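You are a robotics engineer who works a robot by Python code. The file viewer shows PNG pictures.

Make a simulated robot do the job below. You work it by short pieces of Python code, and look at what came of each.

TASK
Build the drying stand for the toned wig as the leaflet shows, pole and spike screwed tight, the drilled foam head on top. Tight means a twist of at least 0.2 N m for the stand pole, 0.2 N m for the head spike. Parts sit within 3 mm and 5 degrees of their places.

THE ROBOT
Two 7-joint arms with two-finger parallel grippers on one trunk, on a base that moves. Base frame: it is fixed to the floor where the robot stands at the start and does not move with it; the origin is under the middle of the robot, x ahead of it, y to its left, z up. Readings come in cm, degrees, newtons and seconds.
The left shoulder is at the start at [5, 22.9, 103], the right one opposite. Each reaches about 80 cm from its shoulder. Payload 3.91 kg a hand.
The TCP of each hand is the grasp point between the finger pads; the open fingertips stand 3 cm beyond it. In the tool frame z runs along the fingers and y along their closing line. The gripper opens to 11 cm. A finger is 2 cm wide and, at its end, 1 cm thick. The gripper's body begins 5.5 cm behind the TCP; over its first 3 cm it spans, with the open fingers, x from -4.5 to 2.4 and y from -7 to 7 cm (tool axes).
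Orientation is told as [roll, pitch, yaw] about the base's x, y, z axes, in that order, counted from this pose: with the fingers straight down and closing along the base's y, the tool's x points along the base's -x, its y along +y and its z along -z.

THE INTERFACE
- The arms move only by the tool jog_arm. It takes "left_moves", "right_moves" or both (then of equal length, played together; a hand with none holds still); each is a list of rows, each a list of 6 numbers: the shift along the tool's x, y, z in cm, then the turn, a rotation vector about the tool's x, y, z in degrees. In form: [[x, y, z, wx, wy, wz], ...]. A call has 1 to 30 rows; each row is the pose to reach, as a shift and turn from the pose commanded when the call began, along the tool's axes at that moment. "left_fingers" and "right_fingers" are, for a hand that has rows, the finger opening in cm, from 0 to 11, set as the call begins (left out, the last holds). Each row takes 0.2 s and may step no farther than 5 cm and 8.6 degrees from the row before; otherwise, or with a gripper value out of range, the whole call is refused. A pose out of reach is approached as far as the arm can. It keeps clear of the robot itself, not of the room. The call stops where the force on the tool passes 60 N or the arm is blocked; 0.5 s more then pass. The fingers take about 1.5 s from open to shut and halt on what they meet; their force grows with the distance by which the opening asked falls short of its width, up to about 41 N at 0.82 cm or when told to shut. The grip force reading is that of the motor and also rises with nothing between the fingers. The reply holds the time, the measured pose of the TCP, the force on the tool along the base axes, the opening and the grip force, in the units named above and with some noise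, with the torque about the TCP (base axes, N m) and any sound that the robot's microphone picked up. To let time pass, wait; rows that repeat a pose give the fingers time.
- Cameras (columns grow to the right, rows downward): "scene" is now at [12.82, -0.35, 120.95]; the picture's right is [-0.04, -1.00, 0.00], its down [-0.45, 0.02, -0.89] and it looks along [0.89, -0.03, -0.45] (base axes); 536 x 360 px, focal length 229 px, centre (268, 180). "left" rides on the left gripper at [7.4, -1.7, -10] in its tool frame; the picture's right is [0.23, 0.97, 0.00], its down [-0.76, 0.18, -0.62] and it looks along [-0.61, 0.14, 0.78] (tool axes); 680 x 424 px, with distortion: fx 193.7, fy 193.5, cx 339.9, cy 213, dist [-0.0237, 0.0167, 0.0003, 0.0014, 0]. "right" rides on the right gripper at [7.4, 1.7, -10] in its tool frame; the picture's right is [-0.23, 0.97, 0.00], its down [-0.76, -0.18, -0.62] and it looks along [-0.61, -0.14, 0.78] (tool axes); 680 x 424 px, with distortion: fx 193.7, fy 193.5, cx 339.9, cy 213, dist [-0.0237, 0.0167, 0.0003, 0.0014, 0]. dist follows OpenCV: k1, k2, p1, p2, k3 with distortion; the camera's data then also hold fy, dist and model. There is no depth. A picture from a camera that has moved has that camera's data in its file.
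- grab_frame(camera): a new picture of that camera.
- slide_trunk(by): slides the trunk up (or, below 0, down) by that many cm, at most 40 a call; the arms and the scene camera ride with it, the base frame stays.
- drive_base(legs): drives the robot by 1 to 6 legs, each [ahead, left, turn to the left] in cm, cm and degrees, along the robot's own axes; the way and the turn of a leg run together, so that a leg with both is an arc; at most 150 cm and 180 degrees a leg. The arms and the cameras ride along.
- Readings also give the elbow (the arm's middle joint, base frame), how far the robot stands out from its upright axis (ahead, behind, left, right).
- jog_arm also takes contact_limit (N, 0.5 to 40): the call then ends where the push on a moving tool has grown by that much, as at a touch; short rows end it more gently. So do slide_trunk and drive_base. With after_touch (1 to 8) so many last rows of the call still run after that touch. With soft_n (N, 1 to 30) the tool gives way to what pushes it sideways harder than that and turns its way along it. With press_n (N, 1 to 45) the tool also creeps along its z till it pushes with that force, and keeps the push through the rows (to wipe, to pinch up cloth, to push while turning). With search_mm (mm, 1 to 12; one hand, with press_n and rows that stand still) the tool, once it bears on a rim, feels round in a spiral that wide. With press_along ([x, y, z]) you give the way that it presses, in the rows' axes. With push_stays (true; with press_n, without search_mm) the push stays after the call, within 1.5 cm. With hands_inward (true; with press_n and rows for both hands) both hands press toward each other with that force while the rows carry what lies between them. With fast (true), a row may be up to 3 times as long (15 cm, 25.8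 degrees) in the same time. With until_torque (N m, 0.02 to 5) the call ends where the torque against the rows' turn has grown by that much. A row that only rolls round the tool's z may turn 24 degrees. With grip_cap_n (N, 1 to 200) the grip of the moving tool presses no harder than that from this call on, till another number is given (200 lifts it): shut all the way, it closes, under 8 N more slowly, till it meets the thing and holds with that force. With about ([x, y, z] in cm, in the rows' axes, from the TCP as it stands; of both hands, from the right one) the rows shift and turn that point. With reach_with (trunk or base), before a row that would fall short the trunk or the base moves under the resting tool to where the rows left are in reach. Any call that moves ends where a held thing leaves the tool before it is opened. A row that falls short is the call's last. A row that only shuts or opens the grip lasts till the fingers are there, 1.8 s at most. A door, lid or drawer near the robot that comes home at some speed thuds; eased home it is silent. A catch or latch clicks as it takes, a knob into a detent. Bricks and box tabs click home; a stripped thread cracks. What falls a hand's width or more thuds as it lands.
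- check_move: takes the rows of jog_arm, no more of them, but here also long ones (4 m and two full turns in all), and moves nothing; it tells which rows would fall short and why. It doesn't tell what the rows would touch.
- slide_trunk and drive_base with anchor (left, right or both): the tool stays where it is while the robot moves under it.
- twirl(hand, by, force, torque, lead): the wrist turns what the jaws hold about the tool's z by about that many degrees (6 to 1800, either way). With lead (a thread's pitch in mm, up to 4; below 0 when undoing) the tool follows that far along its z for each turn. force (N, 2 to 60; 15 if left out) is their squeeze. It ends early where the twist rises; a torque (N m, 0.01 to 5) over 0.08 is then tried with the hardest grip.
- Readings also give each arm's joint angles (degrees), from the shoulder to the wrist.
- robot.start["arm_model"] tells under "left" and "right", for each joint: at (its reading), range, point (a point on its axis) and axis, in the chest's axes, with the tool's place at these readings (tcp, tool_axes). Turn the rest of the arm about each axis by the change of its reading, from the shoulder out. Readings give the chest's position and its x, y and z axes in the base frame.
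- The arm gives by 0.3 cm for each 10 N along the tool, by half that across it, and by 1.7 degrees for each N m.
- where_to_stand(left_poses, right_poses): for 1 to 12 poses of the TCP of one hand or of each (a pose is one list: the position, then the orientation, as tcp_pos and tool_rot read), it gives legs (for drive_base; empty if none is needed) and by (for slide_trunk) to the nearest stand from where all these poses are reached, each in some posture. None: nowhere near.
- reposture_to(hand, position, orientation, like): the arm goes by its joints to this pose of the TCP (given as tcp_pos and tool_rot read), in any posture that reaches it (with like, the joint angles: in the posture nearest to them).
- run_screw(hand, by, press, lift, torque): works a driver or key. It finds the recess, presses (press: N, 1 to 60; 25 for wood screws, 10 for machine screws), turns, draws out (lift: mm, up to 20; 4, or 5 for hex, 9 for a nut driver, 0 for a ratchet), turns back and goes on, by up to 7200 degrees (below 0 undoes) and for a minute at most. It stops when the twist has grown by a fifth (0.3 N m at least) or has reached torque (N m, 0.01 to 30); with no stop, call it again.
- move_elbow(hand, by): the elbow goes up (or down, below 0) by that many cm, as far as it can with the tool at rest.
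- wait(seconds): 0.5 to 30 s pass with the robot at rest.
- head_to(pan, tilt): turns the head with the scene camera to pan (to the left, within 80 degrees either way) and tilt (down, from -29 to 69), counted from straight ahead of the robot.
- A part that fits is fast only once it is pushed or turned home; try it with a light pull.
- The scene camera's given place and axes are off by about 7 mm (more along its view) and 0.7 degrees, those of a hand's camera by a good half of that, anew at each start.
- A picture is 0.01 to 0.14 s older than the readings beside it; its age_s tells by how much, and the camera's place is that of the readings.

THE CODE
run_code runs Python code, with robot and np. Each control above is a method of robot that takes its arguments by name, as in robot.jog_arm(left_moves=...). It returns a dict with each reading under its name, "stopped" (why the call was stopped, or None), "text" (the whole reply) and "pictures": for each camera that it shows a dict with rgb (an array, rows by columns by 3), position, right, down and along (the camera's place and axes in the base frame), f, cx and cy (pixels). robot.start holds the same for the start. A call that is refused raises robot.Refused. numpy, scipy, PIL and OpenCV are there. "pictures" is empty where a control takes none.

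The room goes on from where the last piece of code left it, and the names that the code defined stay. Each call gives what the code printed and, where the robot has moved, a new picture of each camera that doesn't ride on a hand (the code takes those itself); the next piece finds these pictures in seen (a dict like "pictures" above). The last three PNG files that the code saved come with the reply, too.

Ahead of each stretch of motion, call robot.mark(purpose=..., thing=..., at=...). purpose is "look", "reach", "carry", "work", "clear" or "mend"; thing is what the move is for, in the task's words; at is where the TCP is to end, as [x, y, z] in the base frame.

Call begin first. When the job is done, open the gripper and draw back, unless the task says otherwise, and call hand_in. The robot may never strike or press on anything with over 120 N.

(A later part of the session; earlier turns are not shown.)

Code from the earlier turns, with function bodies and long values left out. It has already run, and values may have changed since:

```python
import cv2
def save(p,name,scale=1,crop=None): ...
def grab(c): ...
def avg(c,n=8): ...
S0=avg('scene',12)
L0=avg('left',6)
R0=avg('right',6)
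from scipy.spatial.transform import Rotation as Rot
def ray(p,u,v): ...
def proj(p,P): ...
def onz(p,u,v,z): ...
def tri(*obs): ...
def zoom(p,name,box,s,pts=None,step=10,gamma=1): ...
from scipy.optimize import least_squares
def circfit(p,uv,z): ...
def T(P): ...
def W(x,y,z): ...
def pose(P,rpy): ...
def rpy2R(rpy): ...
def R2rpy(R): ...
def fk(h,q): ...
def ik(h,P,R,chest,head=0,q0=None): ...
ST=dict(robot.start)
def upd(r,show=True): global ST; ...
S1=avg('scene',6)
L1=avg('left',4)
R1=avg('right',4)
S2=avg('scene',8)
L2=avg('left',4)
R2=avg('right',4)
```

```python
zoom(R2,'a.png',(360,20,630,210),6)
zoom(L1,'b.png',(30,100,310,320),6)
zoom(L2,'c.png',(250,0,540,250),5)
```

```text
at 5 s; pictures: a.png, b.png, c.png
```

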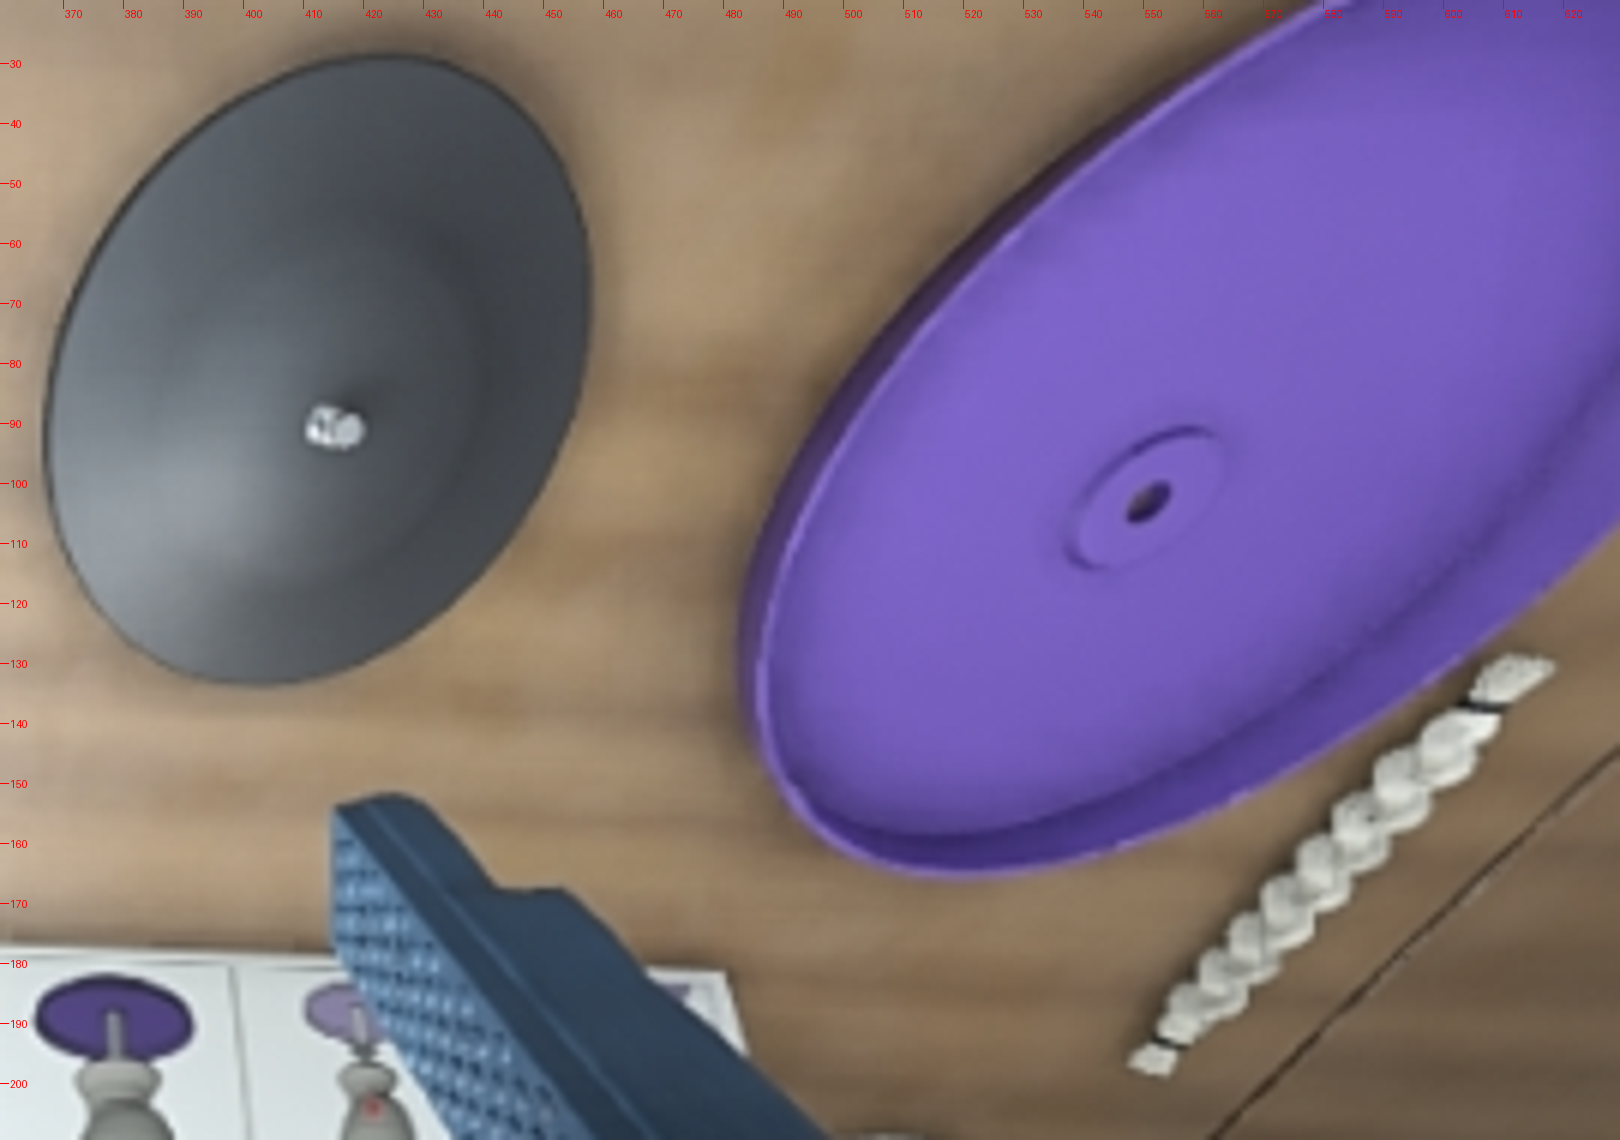

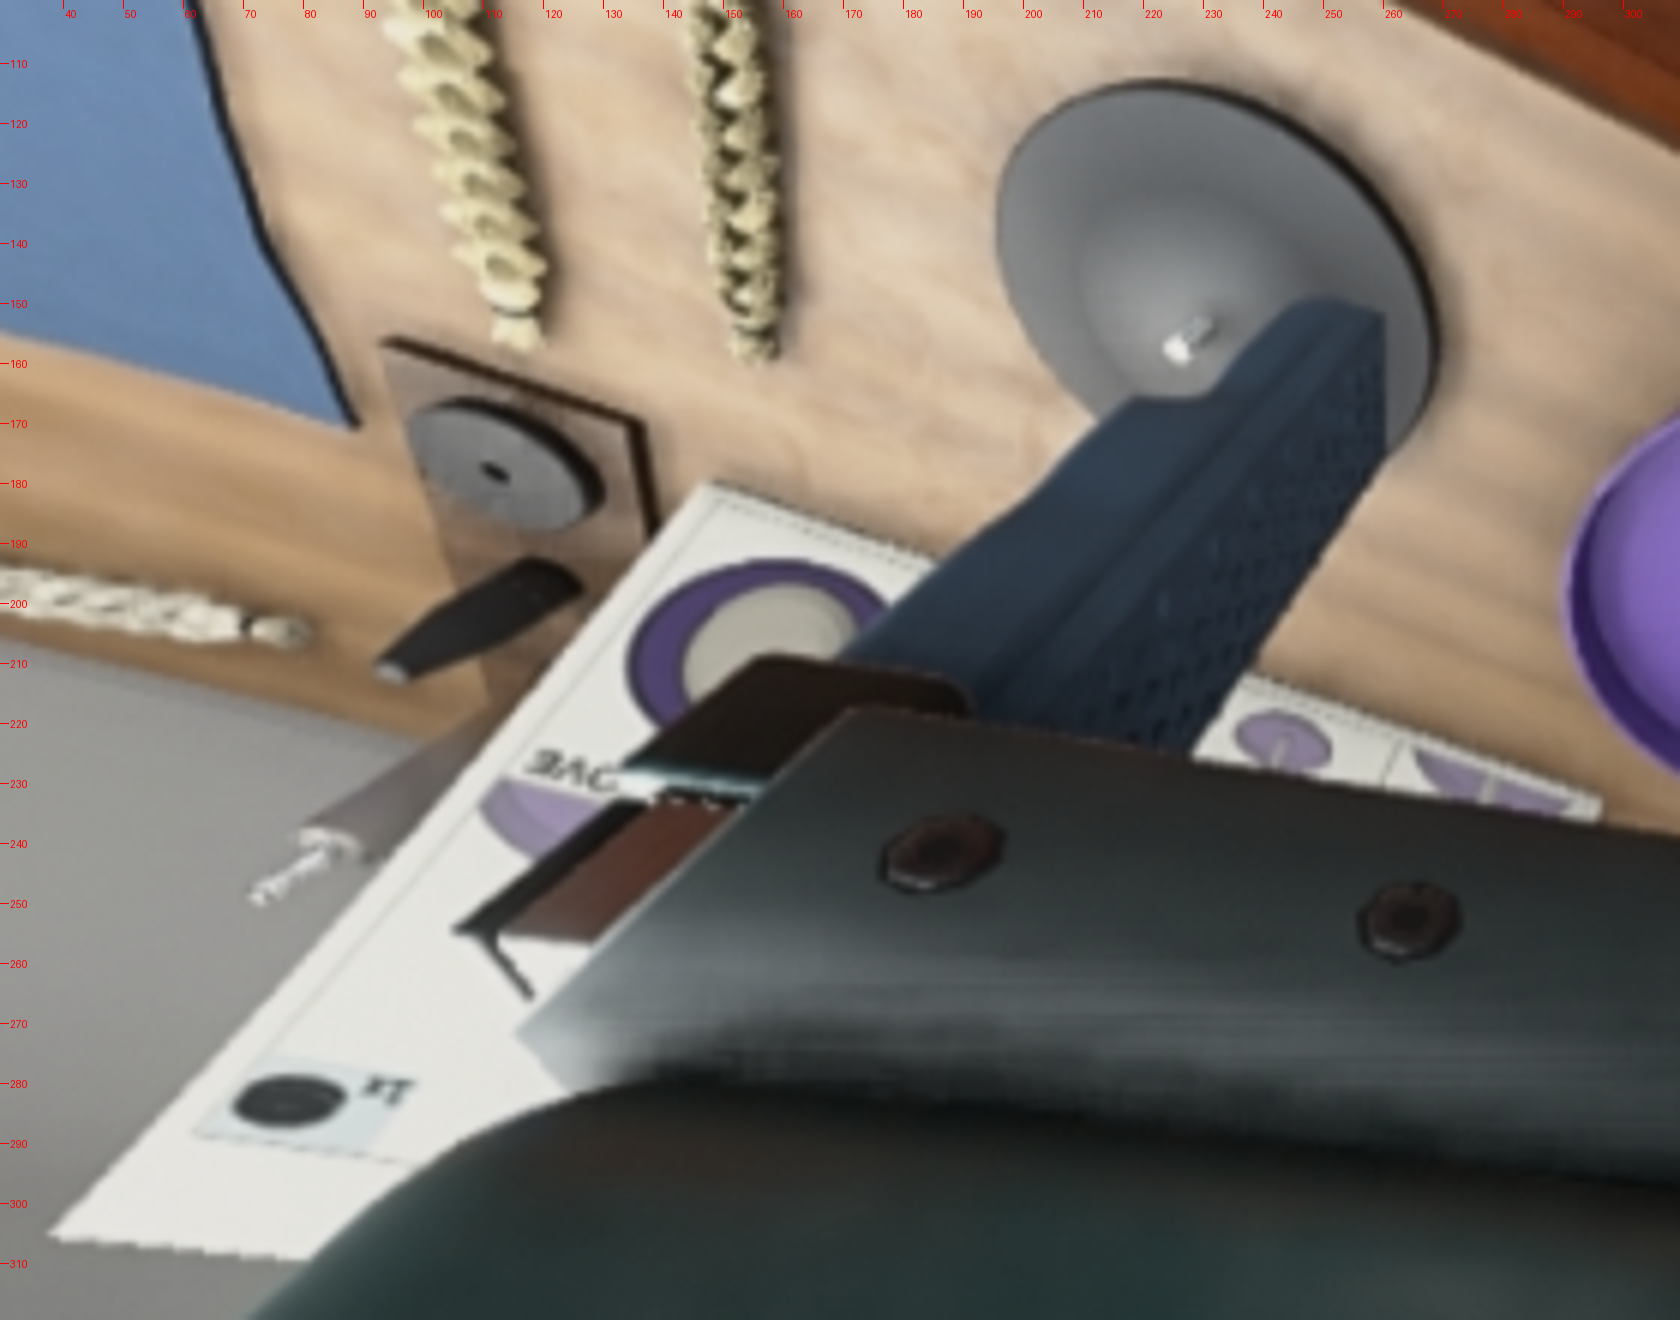

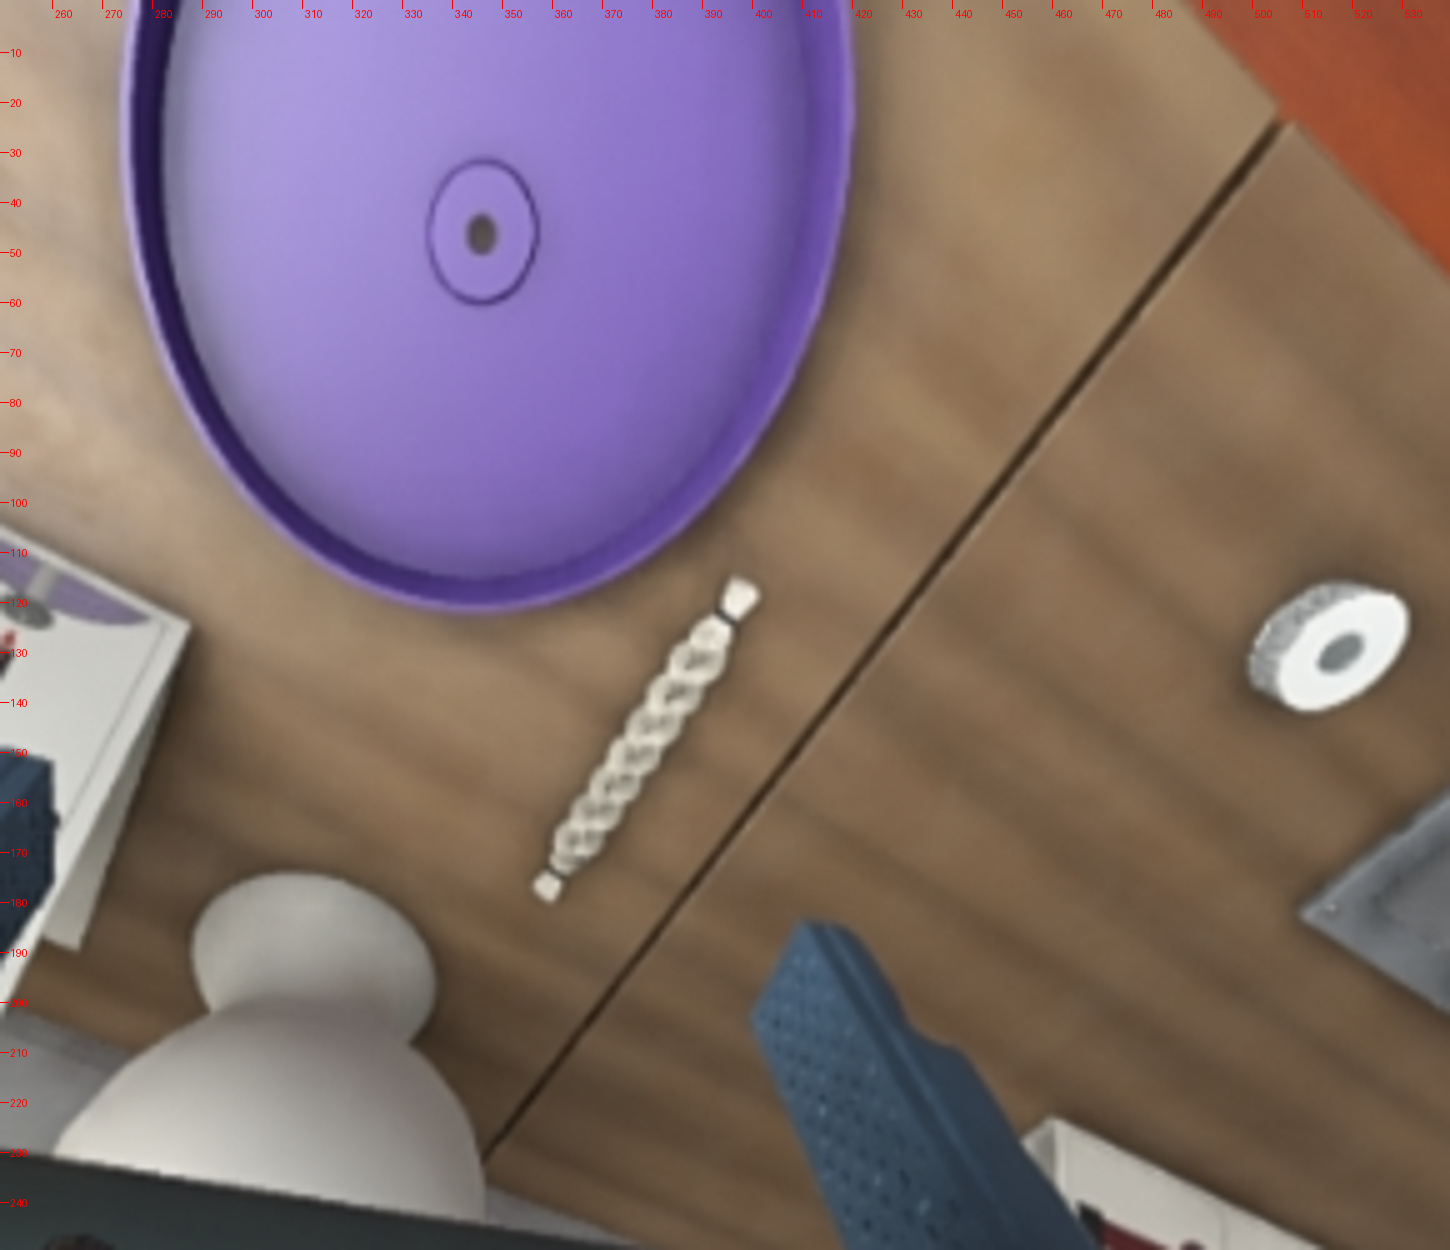

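```python
PIC={'S0':S0,'S1':S1,'S2':S2,'L0':L0,'L1':L1,'L2':L2,'R0':R0,'R1':R1,'R2':R2}
OBS={
'tray':{'S0':(181,212.4),'L0':(333.6,218.7),'R0':(542.8,243.2),'S2':(184.3,191.5),'R2':(551,103.2),'L2':(345.9,46.3),'L1':(334.3,200.3),'S1':(191.9,114.2)},
'disc':{'S0':(339.6,200.3),'L0':(75.6,195.6),'S2':(395.3,176.2),'R2':(288.1,184.7),'L1':(112,178.1)},
'spike':{'S0':(340.7,178.3),'L0':(52.5,235),'S2':(402.8,143.3),'R2':(286.9,221),'L1':(94.7,211.6)},
'stud':{'S0':(258,217),'L0':(206,174.5),'S2':(287.8,214),'R2':(417.6,91.2),'L1':(225.6,157.6)},
'pstud':{'S0':(342.5,155.5),'L0':(20.5,281),'S2':(412,107),'L1':(72,249.3)},
'psh':{'S0':(341,162.5),'L0':(40,268.5),'S2':(407.4,115.5),'L1':(84,240.7)},
'bc1':{'S0':(328,207.6),'L0':(102.5,187),'S2':(379,186.3),'R2':(303.2,169.3),'L1':(133.6,171)},
'bc2':{'L0':(49,171.5),'S2':(409.5,192.8),'R2':(270.8,169),'L1':(92.7,157.2)},
'lBR':{'S0':(321.5,205),'L0':(119.5,196.3),'S2':(369.3,180.3),'R2':(313.8,175.4),'L1':(147,180)},
'lBL':{'S0':(215.5,191),'S2':(226.5,150.6),'R2':(480,181.2),'L1':(296.5,232.8),'L2':(287.6,124.6)},
'lTR':{'S0':(331,124.8),'L1':(37.5,305),'S1':(354.3,10)},
'lTL':{'S0':(225.7,118),'S2':(236,37.5)},
'tie1':{'S2':(144.7,162.7),'R2':(606.5,137.2),'L2':(394.7,122.7),'R0':(585,260.5)},
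'tie2':{'R2':(554.3,193.3),'L2':(360.5,173.7),'S2':(170.8,132.3)},
'nut':{'L2':(517.7,130.2),'S2':(41,171.7),'S1':(84.3,101.5)},
'seam':{'L2':(506.5,22.8),'S2':(70.5,221.5),'S1':(110,131.5),'S0':(90.5,236),'R1':(658,176)},
'towel':{'S2':(415.3,179.5),'L1':(88.5,171),'L0':(47.5,186.7)},
'sill':{'S0':(288,108.7),'S2':(339.8,20.8)},
}
FING={'L':[((1,-1),(260,151.5)),((-1,-1),(260.3,176)),((1,1),(410,183.5)),((-1,1),(399.5,203))],
      'R':[((1,-1),(273,184.5)),((-1,-1),(282.5,202.5)),((1,1),(414.5,153.5)),((-1,1),(414.7,177.5))]}
def corr(p,c):
    q=dict(p);B=np.array([p['right'],p['down'],p['along']]).T
    U,_,Vt=np.linalg.svd(B);B=U@Vt
    B2=B@Rot.from_rotvec(np.radians(c[3:6])).as_matrix()
    q['position']=np.array(p['position'])+B@c[:3];q['right'],q['down'],q['along']=B2.T;return q
def toolcam(p,pos,rpy):
    R=rpy2R(rpy);q={k:v for k,v in p.items() if k!='rgb'}
    q['position']=R.T@(p['position']-np.array(pos))
    for k in('right','down','along'):q[k]=R.T@p[k]
    return q
TC={'L':toolcam(L0,robot.start['left_tcp_pos'],robot.start['left_tool_rot']),'R':toolcam(R0,robot.start['right_tcp_pos'],robot.start['right_tool_rot'])}
print(TC)
def ba(OBS,verbose=True):
    names=list(OBS);pk=list(PIC)
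    X0=np.array([tri(*[(PIC[k],*uv) for k,uv in OBS[n].items()])[0] for n in names])
    def un(x):
        C={'S':x[0:6],'L':x[6:12],'R':x[12:18]};fg=x[18:21];D=x[21:21+6*len(pk)].reshape(-1,6);X=x[21+6*len(pk):].reshape(-1,3);return C,fg,D,X
    def f(x,det=False):
        C,fg,D,X=un(x);r=[];info=[]
        Q={k:corr(PIC[k],C[k[0]]+D[i]) for i,k in enumerate(pk)}
        for n,P in zip(names,X):
            for k,uv in OBS[n].items():
                e=proj(Q[k],P)[0]-uv;r+=list(e/.4);info.append((n,k,e.round(1)))
        for h in 'LR':
            q=corr(TC[h],C[h])
            for (sx,sy),uv in FING[h]:
                e=proj(q,[sx*fg[0],sy*fg[1],fg[2]])[0]-uv;r+=list(e/1.);info.append(('f',h,e.round(1)))
        r+=list(C['S']/[.5,.5,.8,.6,.6,.6])+list(C['L']/[.3,.3,.4,.4,.4,.4])+list(C['R']/[.3,.3,.4,.4,.4,.4])
        r+=list((fg-[1,5.5,3])/[.15,.08,.2])+list((D/[.05,.05,.05,.07,.07,.07]).ravel())
        return info if det else np.array(r)
    s=least_squares(f,np.r_[np.zeros(18),1,5.5,3,np.zeros(6*len(pk)),X0.ravel()],loss='soft_l1',f_scale=2)
    C,fg,D,X=un(s.x)
    if verbose:
        print({k:v.round(2) for k,v in C.items()},fg.round(2))
        for n,P in zip(names,X):print(n,P.round(2),T(P))
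        print([i for i in f(s.x,True) if np.abs(i[2]).max()>.7])
    return C,dict(zip(names,X))
CAL,PT=ba(OBS)
```

```text
{'L': {'position': array([  7.2 ,  -1.71, -10.15]), 'right': array([0.227 , 0.9739, 0.0012]), 'down': array([-0.7626,  0.1785, -0.6218]), 'along': array([-0.6058,  0.1403,  0.7832]), 'f': 193.7, 'cx': 339.9, 'cy': 213.0, 'fy': 193.5, 'dist': array([-0.0237,  0.0167,  0.0003,  0.0014,  0.    ]), 'model': 'radial', 'age_s': 0.109}, 'R': {'position': array([  7.46448929,   1.71777553, -10.18313541]), 'right': array([-0.22749722,  0.97379643,  0.00289372]), 'down': array([-0.76357108, -0.17651651, -0.62094745]), 'along': array([-0.60426696, -0.14346815,  0.78376486]), 'f': 193.7, 'cx': 339.9, 'cy': 213.0, 'fy': 193.5, 'dist': array([-0.0237,  0.0167,  0.0003,  0.0014,  0.    ]), 'model': 'radial', 'age_s': 0.133}}
{'S': array([ 0.52, -0.2 ,  0.19,  0.24, -0.01, -0.66]), 'L': array([ 0.28, -0.04,  0.44, -0.67,  0.18,  0.07]), 'R': array([-0.13,  0.36, -0.25, -0.17, -0.08, -0.11])} [0.95 5.52 2.97]
tray [79.08 26.39 75.64] [69.07 46.68 75.64]
disc [ 83.76 -29.68  77.29] [88.66 -6.06 77.29]
spike [ 90.23 -31.27  83.22] [95.32 -5.85 83.22]
stud [70.15  0.   80.  ] [67.56 18.87 80.  ]
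pstud [ 97.08 -33.11  89.72] [102.41  -5.79  89.72]
psh [ 96.93 -33.08  87.11] [102.25  -5.8   87.11]
bc1 [ 81.3  -25.08  75.93] [85.04 -2.29 75.93]
bc2 [ 79.47 -32.64  75.86] [ 85.32 -10.07  75.86]
lBR [ 83.62 -23.23  75.57] [86.79  0.12 75.57]
lBL [94.65 17.19 75.46] [86.54 42.01 75.46]
lTR [ 97.55 -27.06 101.65] [101.23   0.17 101.65]
lTL [106.28  12.78 102.37] [ 98.93  40.89 102.37]
tie1 [88.99 39.87 75.75] [74.99 62.33 75.75]
tie2 [102.4   36.23  75.83] [88.88 62.43 75.83]
nut [84.06 65.98 76.98] [63.22 86.16 76.98]
seam [70.31 52.06 74.66] [53.72 69.05 74.66]
towel [ 84.49 -36.48  75.15] [ 91.18 -12.42  75.15]
sill [107.25 -11.92 105.85] [106.5   17.36 105.85]
[('tray', 'S0', array([0.2, 0.8])), ('tie1', 'S2', array([ 0.9, -0.1])), ('seam', 'S0', array([-2.2, -2.9]))]
at 5 s; pictures: none, as the robot has not moved
```

```python
from scipy.ndimage import map_coordinates, gaussian_filter
def C(k): return corr(PIC[k],CAL[k[0]])
def circ(c,r,n=90,R=np.eye(3),a0=0,a1=360):
    a=np.radians(np.linspace(a0,a1,n,endpoint=False));return np.array(c)+r*np.stack([np.cos(a),np.sin(a),0*a],1)@R.T
def fitcirc(obs,x0):
    def f(x):
        return np.concatenate([[np.linalg.norm(onz(p,u,v,x[2])[:2]-x[:2])-x[3] for u,v in uv] for p,uv in obs])
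    s=least_squares(f,x0);return s.x.round(2),np.abs(s.fun).max().round(2)
def Z(box,s,pts): return [(box[0]+x/s-.5,box[1]+y/s-.5) for x,y in pts]
s2=lambda pts:Z((125,140),7,pts); r2=lambda pts:Z((360,20),6,pts); l2=lambda pts:Z((250,0),5,pts)
print('rim mid',fitcirc([(C('S2'),s2([(55,410),(170,212),(460,98),(640,150),(733,300),(660,487),(500,600),(320,643),(185,607)])),
 (C('R2'),r2([(762,690),(800,540),(1000,245),(1200,88),(850,850),(960,876),(1120,850),(1240,797)])),
 (C('L2'),l2([(127,100),(160,350),(300,555),(480,610),(700,510),(830,280),(851,100)]))],[79,26,77,12]))
print('floor',fitcirc([(C('S2'),s2([(470,150),(600,170),(690,240)])),(C('R2'),r2([(850,812),(950,833),(1100,805),(1300,700)])),(C('L2'),l2([(163,150),(200,360),(300,510),(480,577),(650,520),(790,280)]))],[79,26,75,11]))
print('outer bottom',fitcirc([(C('S2'),s2([(320,657),(450,640),(580,580)])),(C('R2'),r2([(738,630),(780,480),(900,305),(1050,165)]))],[79,26,75,11]))
print('base edge',fitcirc([(C('S2'),s2([(896,580),(960,445),(1125,378),(1300,450),(1378,610),(1310,755),(1160,815)])),(C('R2'),r2([(47,440),(110,240),(250,100),(385,55),(530,115),(593,290),(520,540),(400,645),(250,686),(110,625)])),
 (C('L1'),Z((30,100),6,[(995,220),(1040,120),(1150,88),(1300,145),(1400,260),(1430,350),(1050,375)]))],[70,0,76,8]))
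for k,uv in [('L2',[(343,46.3),(348.8,46.3),(345.9,42.3),(345.9,50.4)])]:
    print([onz(C(k),*q,75.64).round(2) for q in uv])
print('wall',[T(onz(C('R2'),*q,75)) for q in [(275,242.7),(190,241),(600,249)]],[T(onz(C('S2'),*q,75)) for q in [(390,128.5),(435,137),(510,150),(150,88)]])
print(robot.grab_frame(camera='left').keys())
```

```text
rim mid (array([79.21, 26.54, 77.26, 12.04]), np.float64(0.27))
floor (array([79.08, 26.58, 75.47, 11.27]), np.float64(0.32))
outer bottom (array([79.47, 27.01, 73.76, 11.41]), np.float64(0.08))
base edge (array([ 7.030e+01, -1.000e-02,  7.626e+01,  8.080e+00]), np.float64(0.33))
[array([79.23, 25.94, 75.64]), array([78.99, 26.94, 75.64]), array([78.6 , 26.3 , 75.64]), array([79.65, 26.58, 75.64])]
wall [array([112.37, -13.79,  75.  ]), array([112.92, -41.93,  75.  ]), array([110.17,  93.56,  75.  ])] [array([112.33,  -6.58,  75.  ]), array([112.02, -20.6 ,  75.  ]), array([112.14, -42.22,  75.  ]), array([111.2 ,  85.49,  75.  ])]
dict_keys(['stopped', 'text', 'taken', 'pictures'])
at 5 s; pictures: none, as the robot has not moved
```

```python
def avg(c,n=6):
    ps=[grab(c) for _ in range(n)]
    p=dict(ps[-1]); p['rgb']=np.mean([q['rgb'].astype(float) for q in ps],0).round().astype(np.uint8)
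    for k in('position','right','down','along'): p[k]=np.mean([q[k] for q in ps],0)
    return p
def edges(p,img,c,r,sign,w=3,n=120,R=np.eye(3),a0=0,a1=360,thr=3):
    # strongest gradient of img along the outward normal of a projected circle
    a=proj(p,circ(c,r,n,R,a0,a1));b=proj(p,circ(c,r,n,R,a0+.5,a1+.5));m=proj(p,c)[0]
    t=b-a;t/=np.linalg.norm(t,axis=1)[:,None];N=np.stack([t[:,1],-t[:,0]],1);N*=np.sign(((a-m)*N).sum(1))[:,None]
    s=np.arange(-w,w+.01,.1);out=[]
    for A,nn in zip(a,N):
        P=A+s[:,None]*nn
        if P.min()<1 or P[:,0].max()>img.shape[1]-2 or P[:,1].max()>img.shape[0]-2: continue
        v=map_coordinates(img,[P[:,1],P[:,0]],order=3,prefilter=False);g=np.gradient(v)*10
        g=np.abs(g) if sign==0 else g*sign
        i=g.argmax()
        if 0<i<len(s)-1 and g[i]>thr: out.append(P[i])
    return np.array(out)
def rays(p,uv):
    K=np.array([[p['f'],0,p['cx']],[0,p.get('fy',p['f']),p['cy']],[0,0,1.]])
    xy=cv2.undistortPointsIter(np.array(uv,float).reshape(-1,1,2),K,np.array(p.get('dist',np.zeros(5)),float),None,None,(3,100,1e-10)).reshape(-1,2)
    d=xy[:,:1]*p['right']+xy[:,1:]*p['down']+p['along'];return d/np.linalg.norm(d,axis=1)[:,None]
def fitc(obs,x0,fix={},tilt=False):
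    D=[(p['position'],rays(p,uv)) for p,uv in obs if len(uv)]
    x0=np.r_[x0,0,0][:6].astype(float);free=[i for i in range(6 if tilt else 4) if i not in fix]
    for i,v in fix.items():x0[i]=v
    def f(y):
        x=x0.copy();x[free]=y;n=np.array([x[4],x[5],1]);n/=np.linalg.norm(n);r=[]
        for o,d in D:
            P=o+d*(((x[:3]-o)@n)/(d@n))[:,None];r.append(np.linalg.norm(P-x[:3],axis=1)-x[3])
        return np.concatenate(r)
    s=least_squares(f,x0[free],loss='cauchy',f_scale=.05);x=x0.copy();x[free]=s.x
    return x.round(3),np.median(np.abs(s.fun)).round(3)
gray=lambda p:p['rgb'].astype(float).mean(2)
purp=lambda p:p['rgb'][...,2].astype(float)-p['rgb'][...,1]
ks=['S2','L2','R2','L1','L0']
x=[79.1,26.4,77.4,12.2]
for it in range(3):
    ob=[(C(k),edges(C(k),purp(C(k)),x[:3],x[3],-1,w=2.5)) for k in ks];x,e=fitc(ob,x[:4]);print('rim outer',x,e)
RIM=x
x=[79.1,26.4,75.3,11.3]
for it in range(3):
    ob=[(C(k),edges(C(k),gray(C(k)),x[:3],x[3],-1,w=2,thr=6)) for k in ks];x,e=fitc(ob,x[:4]);print('floor',x,e)
FL=x
x=[70.2,0,76,8.1]
for it in range(3):
    ob=[(C(k),edges(C(k),-purp(C(k))*2+C(k)['rgb'][...,0]-C(k)['rgb'][...,1].astype(float),x[:3],x[3],1,w=2.5)) for k in ['S2','R2','L1','L0']];x,e=fitc(ob,x[:4]);print('base',x,e)
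BS=x
for k,nm,box,s in [('R2','a.png',(360,0,680,180),5),('S2','b.png',(125,140,330,265),7),('L2','c.png',(260,0,430,130),8)]:
    zoom(PIC[k],nm,box,s,np.vstack([proj(C(k),circ(q[:3],q[3])) for q in (RIM,FL,BS)]))
```

```text
rim outer [79.035 26.355 77.379 12.224  0.     0.   ] 0.063
rim outer [79.031 26.354 77.375 12.227  0.     0.   ] 0.058
rim outer [79.032 26.355 77.374 12.227  0.     0.   ] 0.058
floor [79.089 26.397 75.296 11.238  0.     0.   ] 0.075
floor [79.087 26.396 75.31  11.234  0.     0.   ] 0.075
floor [79.086 26.396 75.309 11.234  0.     0.   ] 0.078
base [ 7.0231e+01 -3.0000e-03  7.5912e+01  8.2040e+00  0.0000e+00  0.0000e+00] 0.093
base [ 7.0234e+01 -1.0000e-03  7.5894e+01  8.2100e+00  0.0000e+00  0.0000e+00] 0.1
base [7.0235e+01 3.0000e-03 7.5883e+01 8.2140e+00 0.0000e+00 0.0000e+00] 0.1
at 5 s; pictures: a.png, b.png, c.png
```

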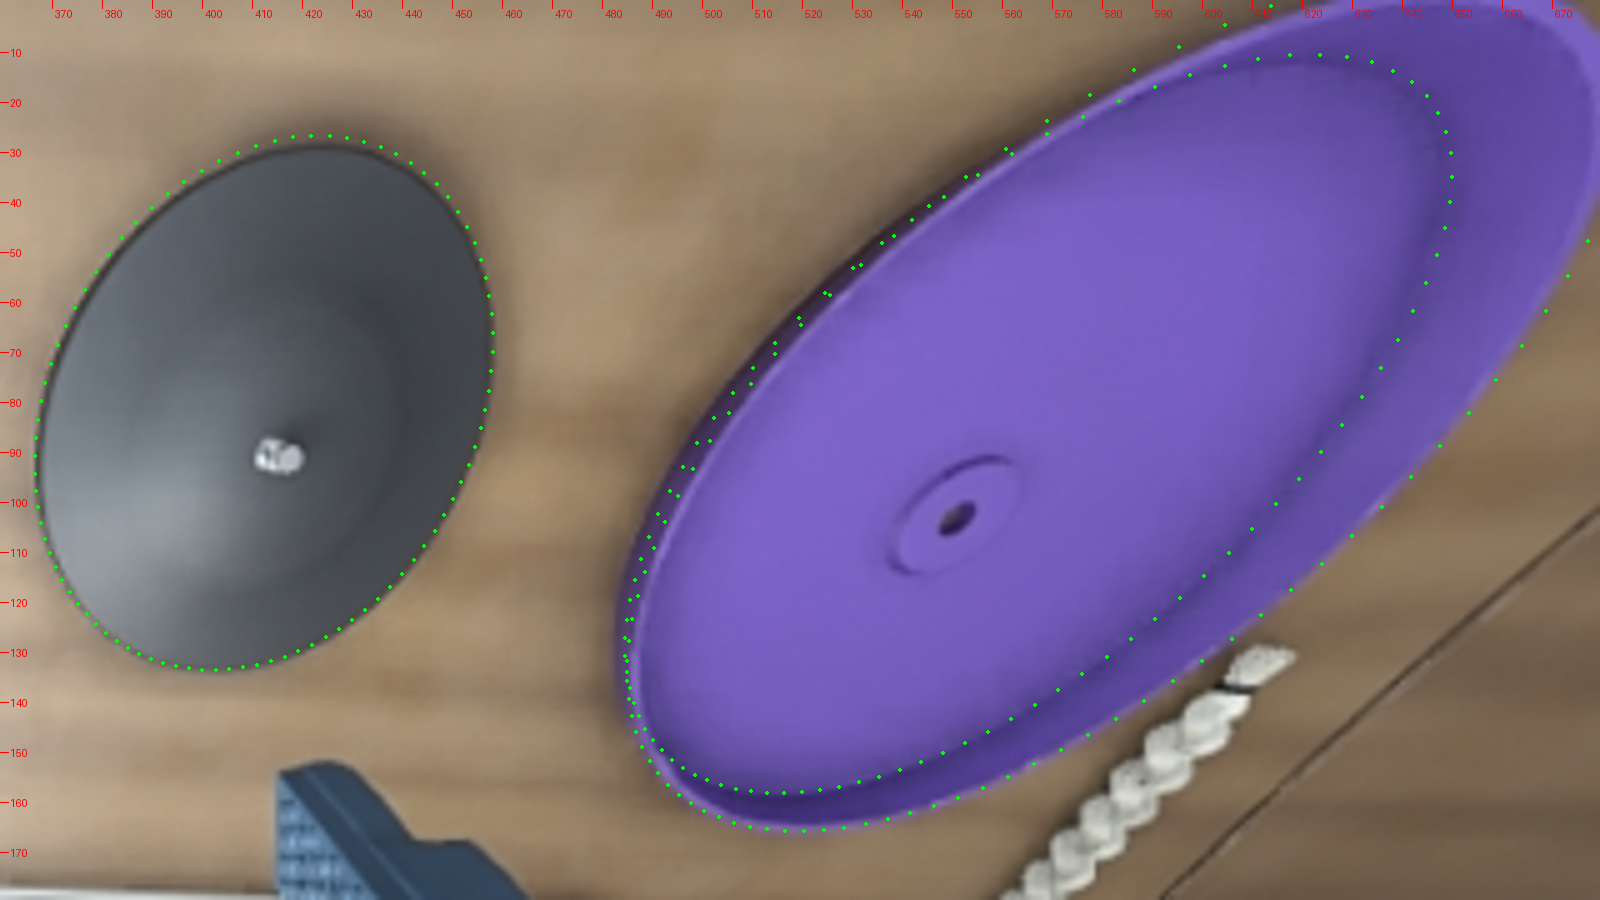

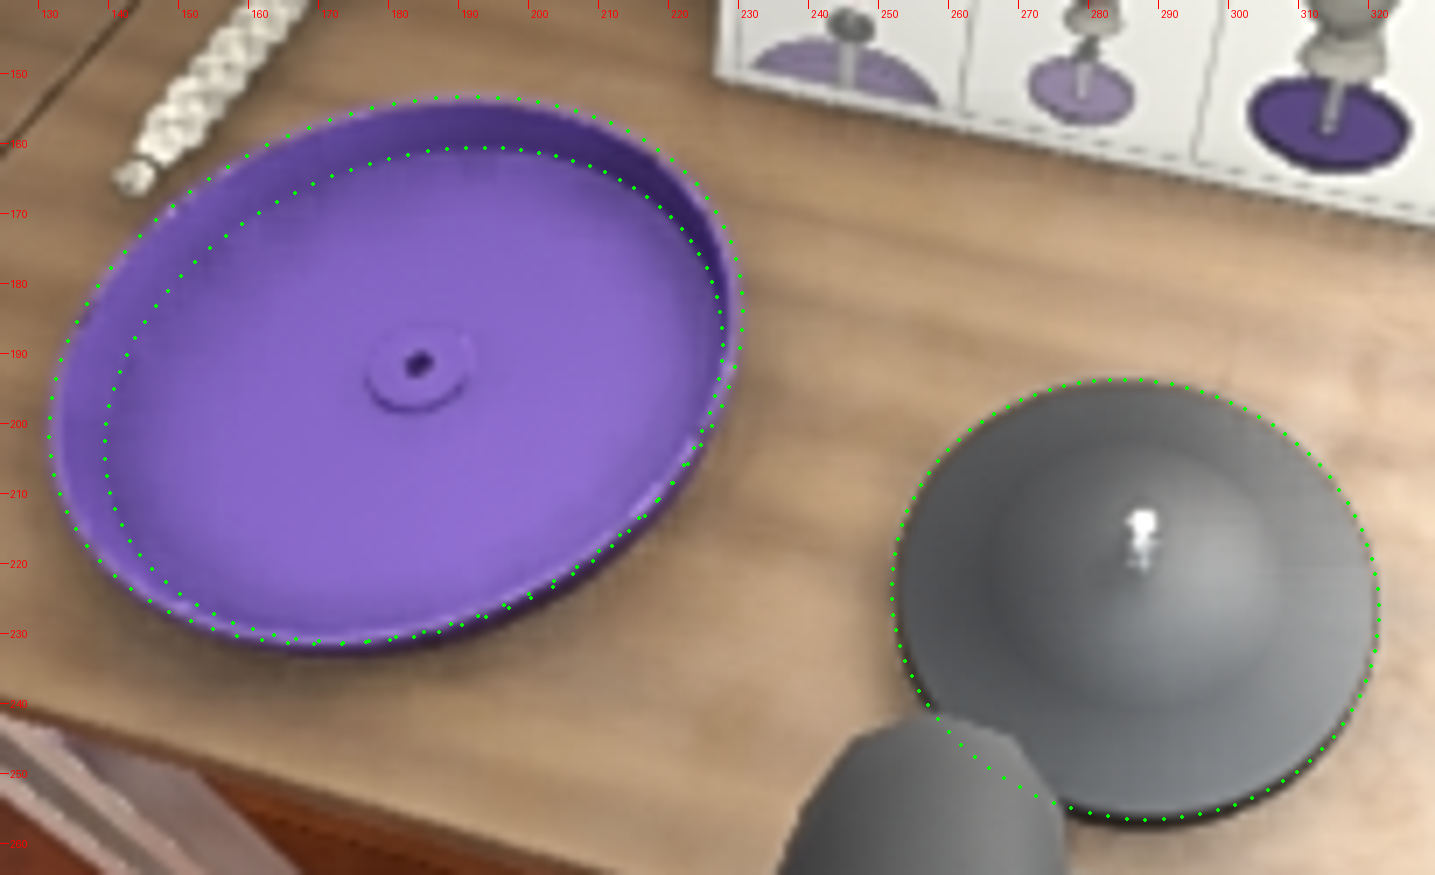

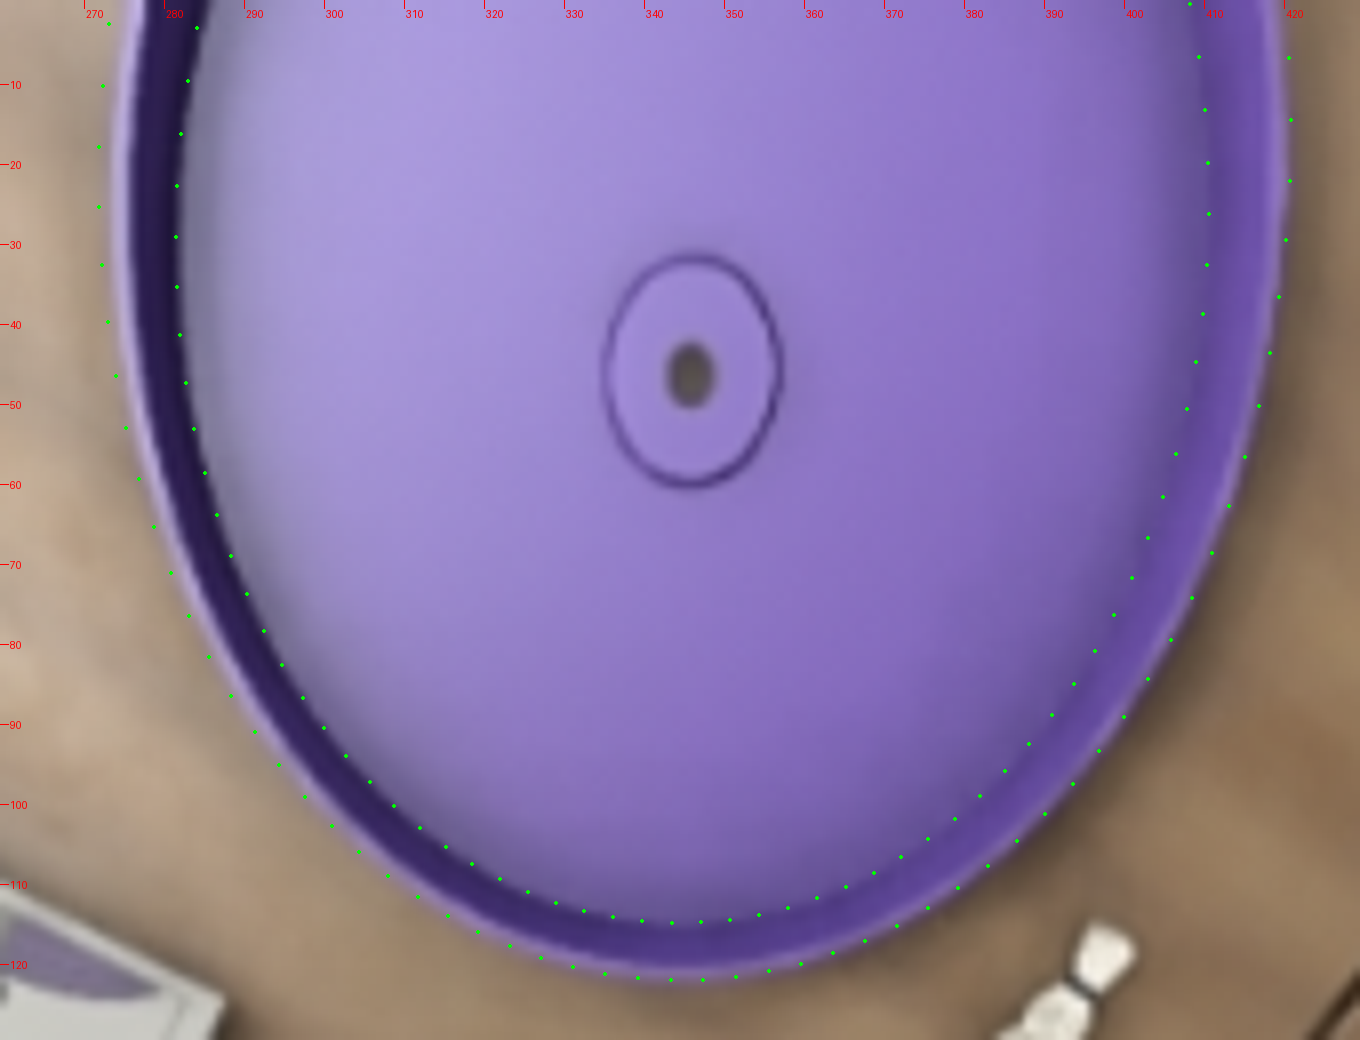

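```python
for c in ('left','right'):
    ps=[grab(c) for _ in range(6)]
    print(np.array([p['position'] for p in ps]).round(2).tolist(), np.std([p['along'] for p in ps],0).round(5))
    p=avg(c,6);q=toolcam(p,ST[c+'_tcp_pos'],ST[c+'_tool_rot']);print(q['position'],q['right'],q['down'],q['along'])
from scipy.spatial.transform import Slerp
from scipy.interpolate import PchipInterpolator
def cur(h): return np.array(ST[h+'_tcp_pos'],float),rpy2R(ST[h+'_tool_rot'])
CMD={h:cur(h) for h in('left','right')}
def rel(h,poses):
    P0,R0_=CMD[h]
    return [[*map(float,R0_.T@(P-P0)),*map(float,Rot.from_matrix(R0_.T@R).as_rotvec(degrees=True))] for P,R in poses]
def path(h,wps,n=None,v=4.0,w=7.5,ease=.5):
    # smooth path through waypoints [(P,R)], resampled to n rows
    pts=[CMD[h]]+[(np.array(P,float),R) for P,R in wps]
    d=[max(np.linalg.norm(b[0]-a[0])/v,Rot.from_matrix(a[1].T@b[1]).magnitude()*57.3/w,1e-3) for a,b in zip(pts,pts[1:])]
    t=np.r_[0,np.cumsum(d)];fp=PchipInterpolator(t,np.array([p[0] for p in pts]));fr=Slerp(t,Rot.from_matrix([p[1] for p in pts]))
    def gen(n):
        u=np.arange(1,n+1)/n;u=(1-ease)*u+ease*(3*u*u-2*u**3);tt=np.clip(u*t[-1],0,t[-1])
        return list(zip(fp(tt),fr(tt).as_matrix()))
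    if n: return gen(n)
    n=max(1,int(np.ceil(t[-1])))
    while True:
        o=gen(n);a=[CMD[h]]+o
        if all(np.linalg.norm(q[0]-p[0])<min(4.9,v*1.3) and Rot.from_matrix(p[1].T@q[1]).magnitude()*57.3<w*1.13 for p,q in zip(a,a[1:])): return o
        n+=1
def brief(r):
    s='t=%s stopped=%s\n'%(r['time_s'],r['stopped'])
    for h in('left','right'):
        s+='%s P%s rpy%s F%s T%s w%s f%s q%s el%s\n'%(h[0],*[r[h+'_'+k] for k in('tcp_pos','tool_rot','ft_force','ft_torque','grip_width','finger_force','joint angles','elbow')])
    skip=('time_s','left_','right_','trunk travel','robot x','stands out','chest','head pan')
    s+='chest %s '%(r['chest position'],)+' | '.join(l for l in r['text'].split('\n') if not l.startswith(skip) or 'mean' in l)
    print(s)
def jog(left=None,right=None,lf=None,rf=None,**kw):
    global ST
    a={}
    if left is not None:a['left_moves']=rel('left',left)
    if right is not None:a['right_moves']=rel('right',right)
    if lf is not None:a['left_fingers']=lf
    if rf is not None:a['right_fingers']=rf
    r=robot.jog_arm(**a,**kw);ST=r
    for h,ps in(('left',left),('right',right)):
        if ps is None: continue
        CMD[h]=ps[-1] if (r['stopped'] is None and not any(k in kw for k in('press_n','soft_n'))) else cur(h)
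    brief(r);return r
def chk(left=None,right=None):
    a={}
    if left is not None:a['left_moves']=rel('left',left)
    if right is not None:a['right_moves']=rel('right',right)
    print(robot.check_move(**a)['text'])
RT=rpy2R([-15,0,0]); TG=np.array([79.08,26.39+12.3,78.75])
pl=path('left',[(TG-6*RT[:,2],RT)]);print(len(pl));chk(left=pl)
```

```text
[[80.58, 25.31, 121.0], [80.58, 25.31, 121.0], [80.58, 25.31, 121.0], [80.58, 25.31, 121.0], [80.58, 25.31, 121.0], [80.58, 25.31, 121.0]] [0. 0. 0.]
[  7.36309547  -1.76715167 -10.26      ] [2.26400401e-01 9.73996627e-01 2.00000000e-04] [-0.76191038  0.17717049 -0.6229    ] [-0.60674674  0.14084124  0.7824    ]
[[63.07, -11.61, 118.08], [63.07, -11.61, 118.08], [63.07, -11.61, 118.08], [63.07, -11.61, 118.08], [63.07, -11.61, 118.08], [63.07, -11.61, 118.08]] [0. 0. 0.]
[  7.34138957   1.80065248 -10.18256107] [-0.22909751  0.97339858  0.00259861] [-0.76345978 -0.17794548 -0.62095033] [-0.60391803 -0.14412752  0.78396249]
8
every row is in reach
at 5 s; pictures: scene
```

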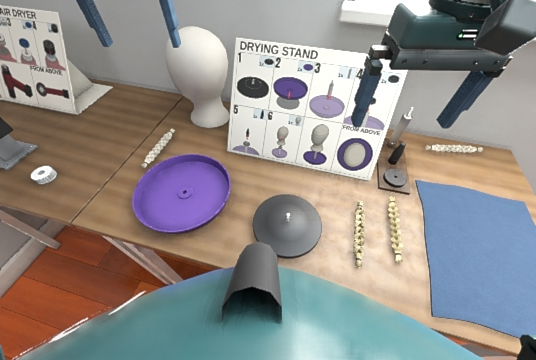

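```python
TCS={'L':[],'R':[]}
def snap(tag,cams='SLR',n=5):
    for c in cams:
        h={'S':'scene','L':'left','R':'right'}[c];PIC[c+tag]=avg(h,n)
        if c!='S': TCS[c].append(toolcam(PIC[c+tag],ST[h+'_tcp_pos'],ST[h+'_tool_rot']))
TCS['L']+= [TC['L'],toolcam(L2,ST['left_tcp_pos'],ST['left_tool_rot'])];TCS['R']+=[TC['R'],toolcam(R2,ST['right_tcp_pos'],ST['right_tool_rot'])]
robot.mark(purpose='reach',thing='drip tray',at=TG.tolist())
jog(left=pl,lf=2.2)
snap('3')
save(PIC['L3'],'l.png',2.4)
```

```text
t=7.5 stopped=None
l P[79.23, 40.21, 84.47] rpy[-14.9, 0.0, 0.0] F[0.2, 0.0, -0.8] T[-0.01, 0.02, 0.01] w2.22 f0.1 q[71.7, 67.5, -80.1, 92.6, 96.5, -77.3, 22.6] el[51.23, 55.88, 106.67]
r P[70.47, -13.38, 107.94] rpy[0.1, -0.2, 0.1] F[1.3, -0.6, 0.0] T[0.01, 0.02, 0.01] w11.02 f0.1 q[95.2, 45.4, -63.8, 114.3, -73.0, 115.3, -106.4] el[60.96, -38.99, 113.54]
chest [33.26, 4.98, 110.72] left joints allow a turn about the tool's z of: [190.0, -150.0]
at 8 s; pictures: scene, l.png
```

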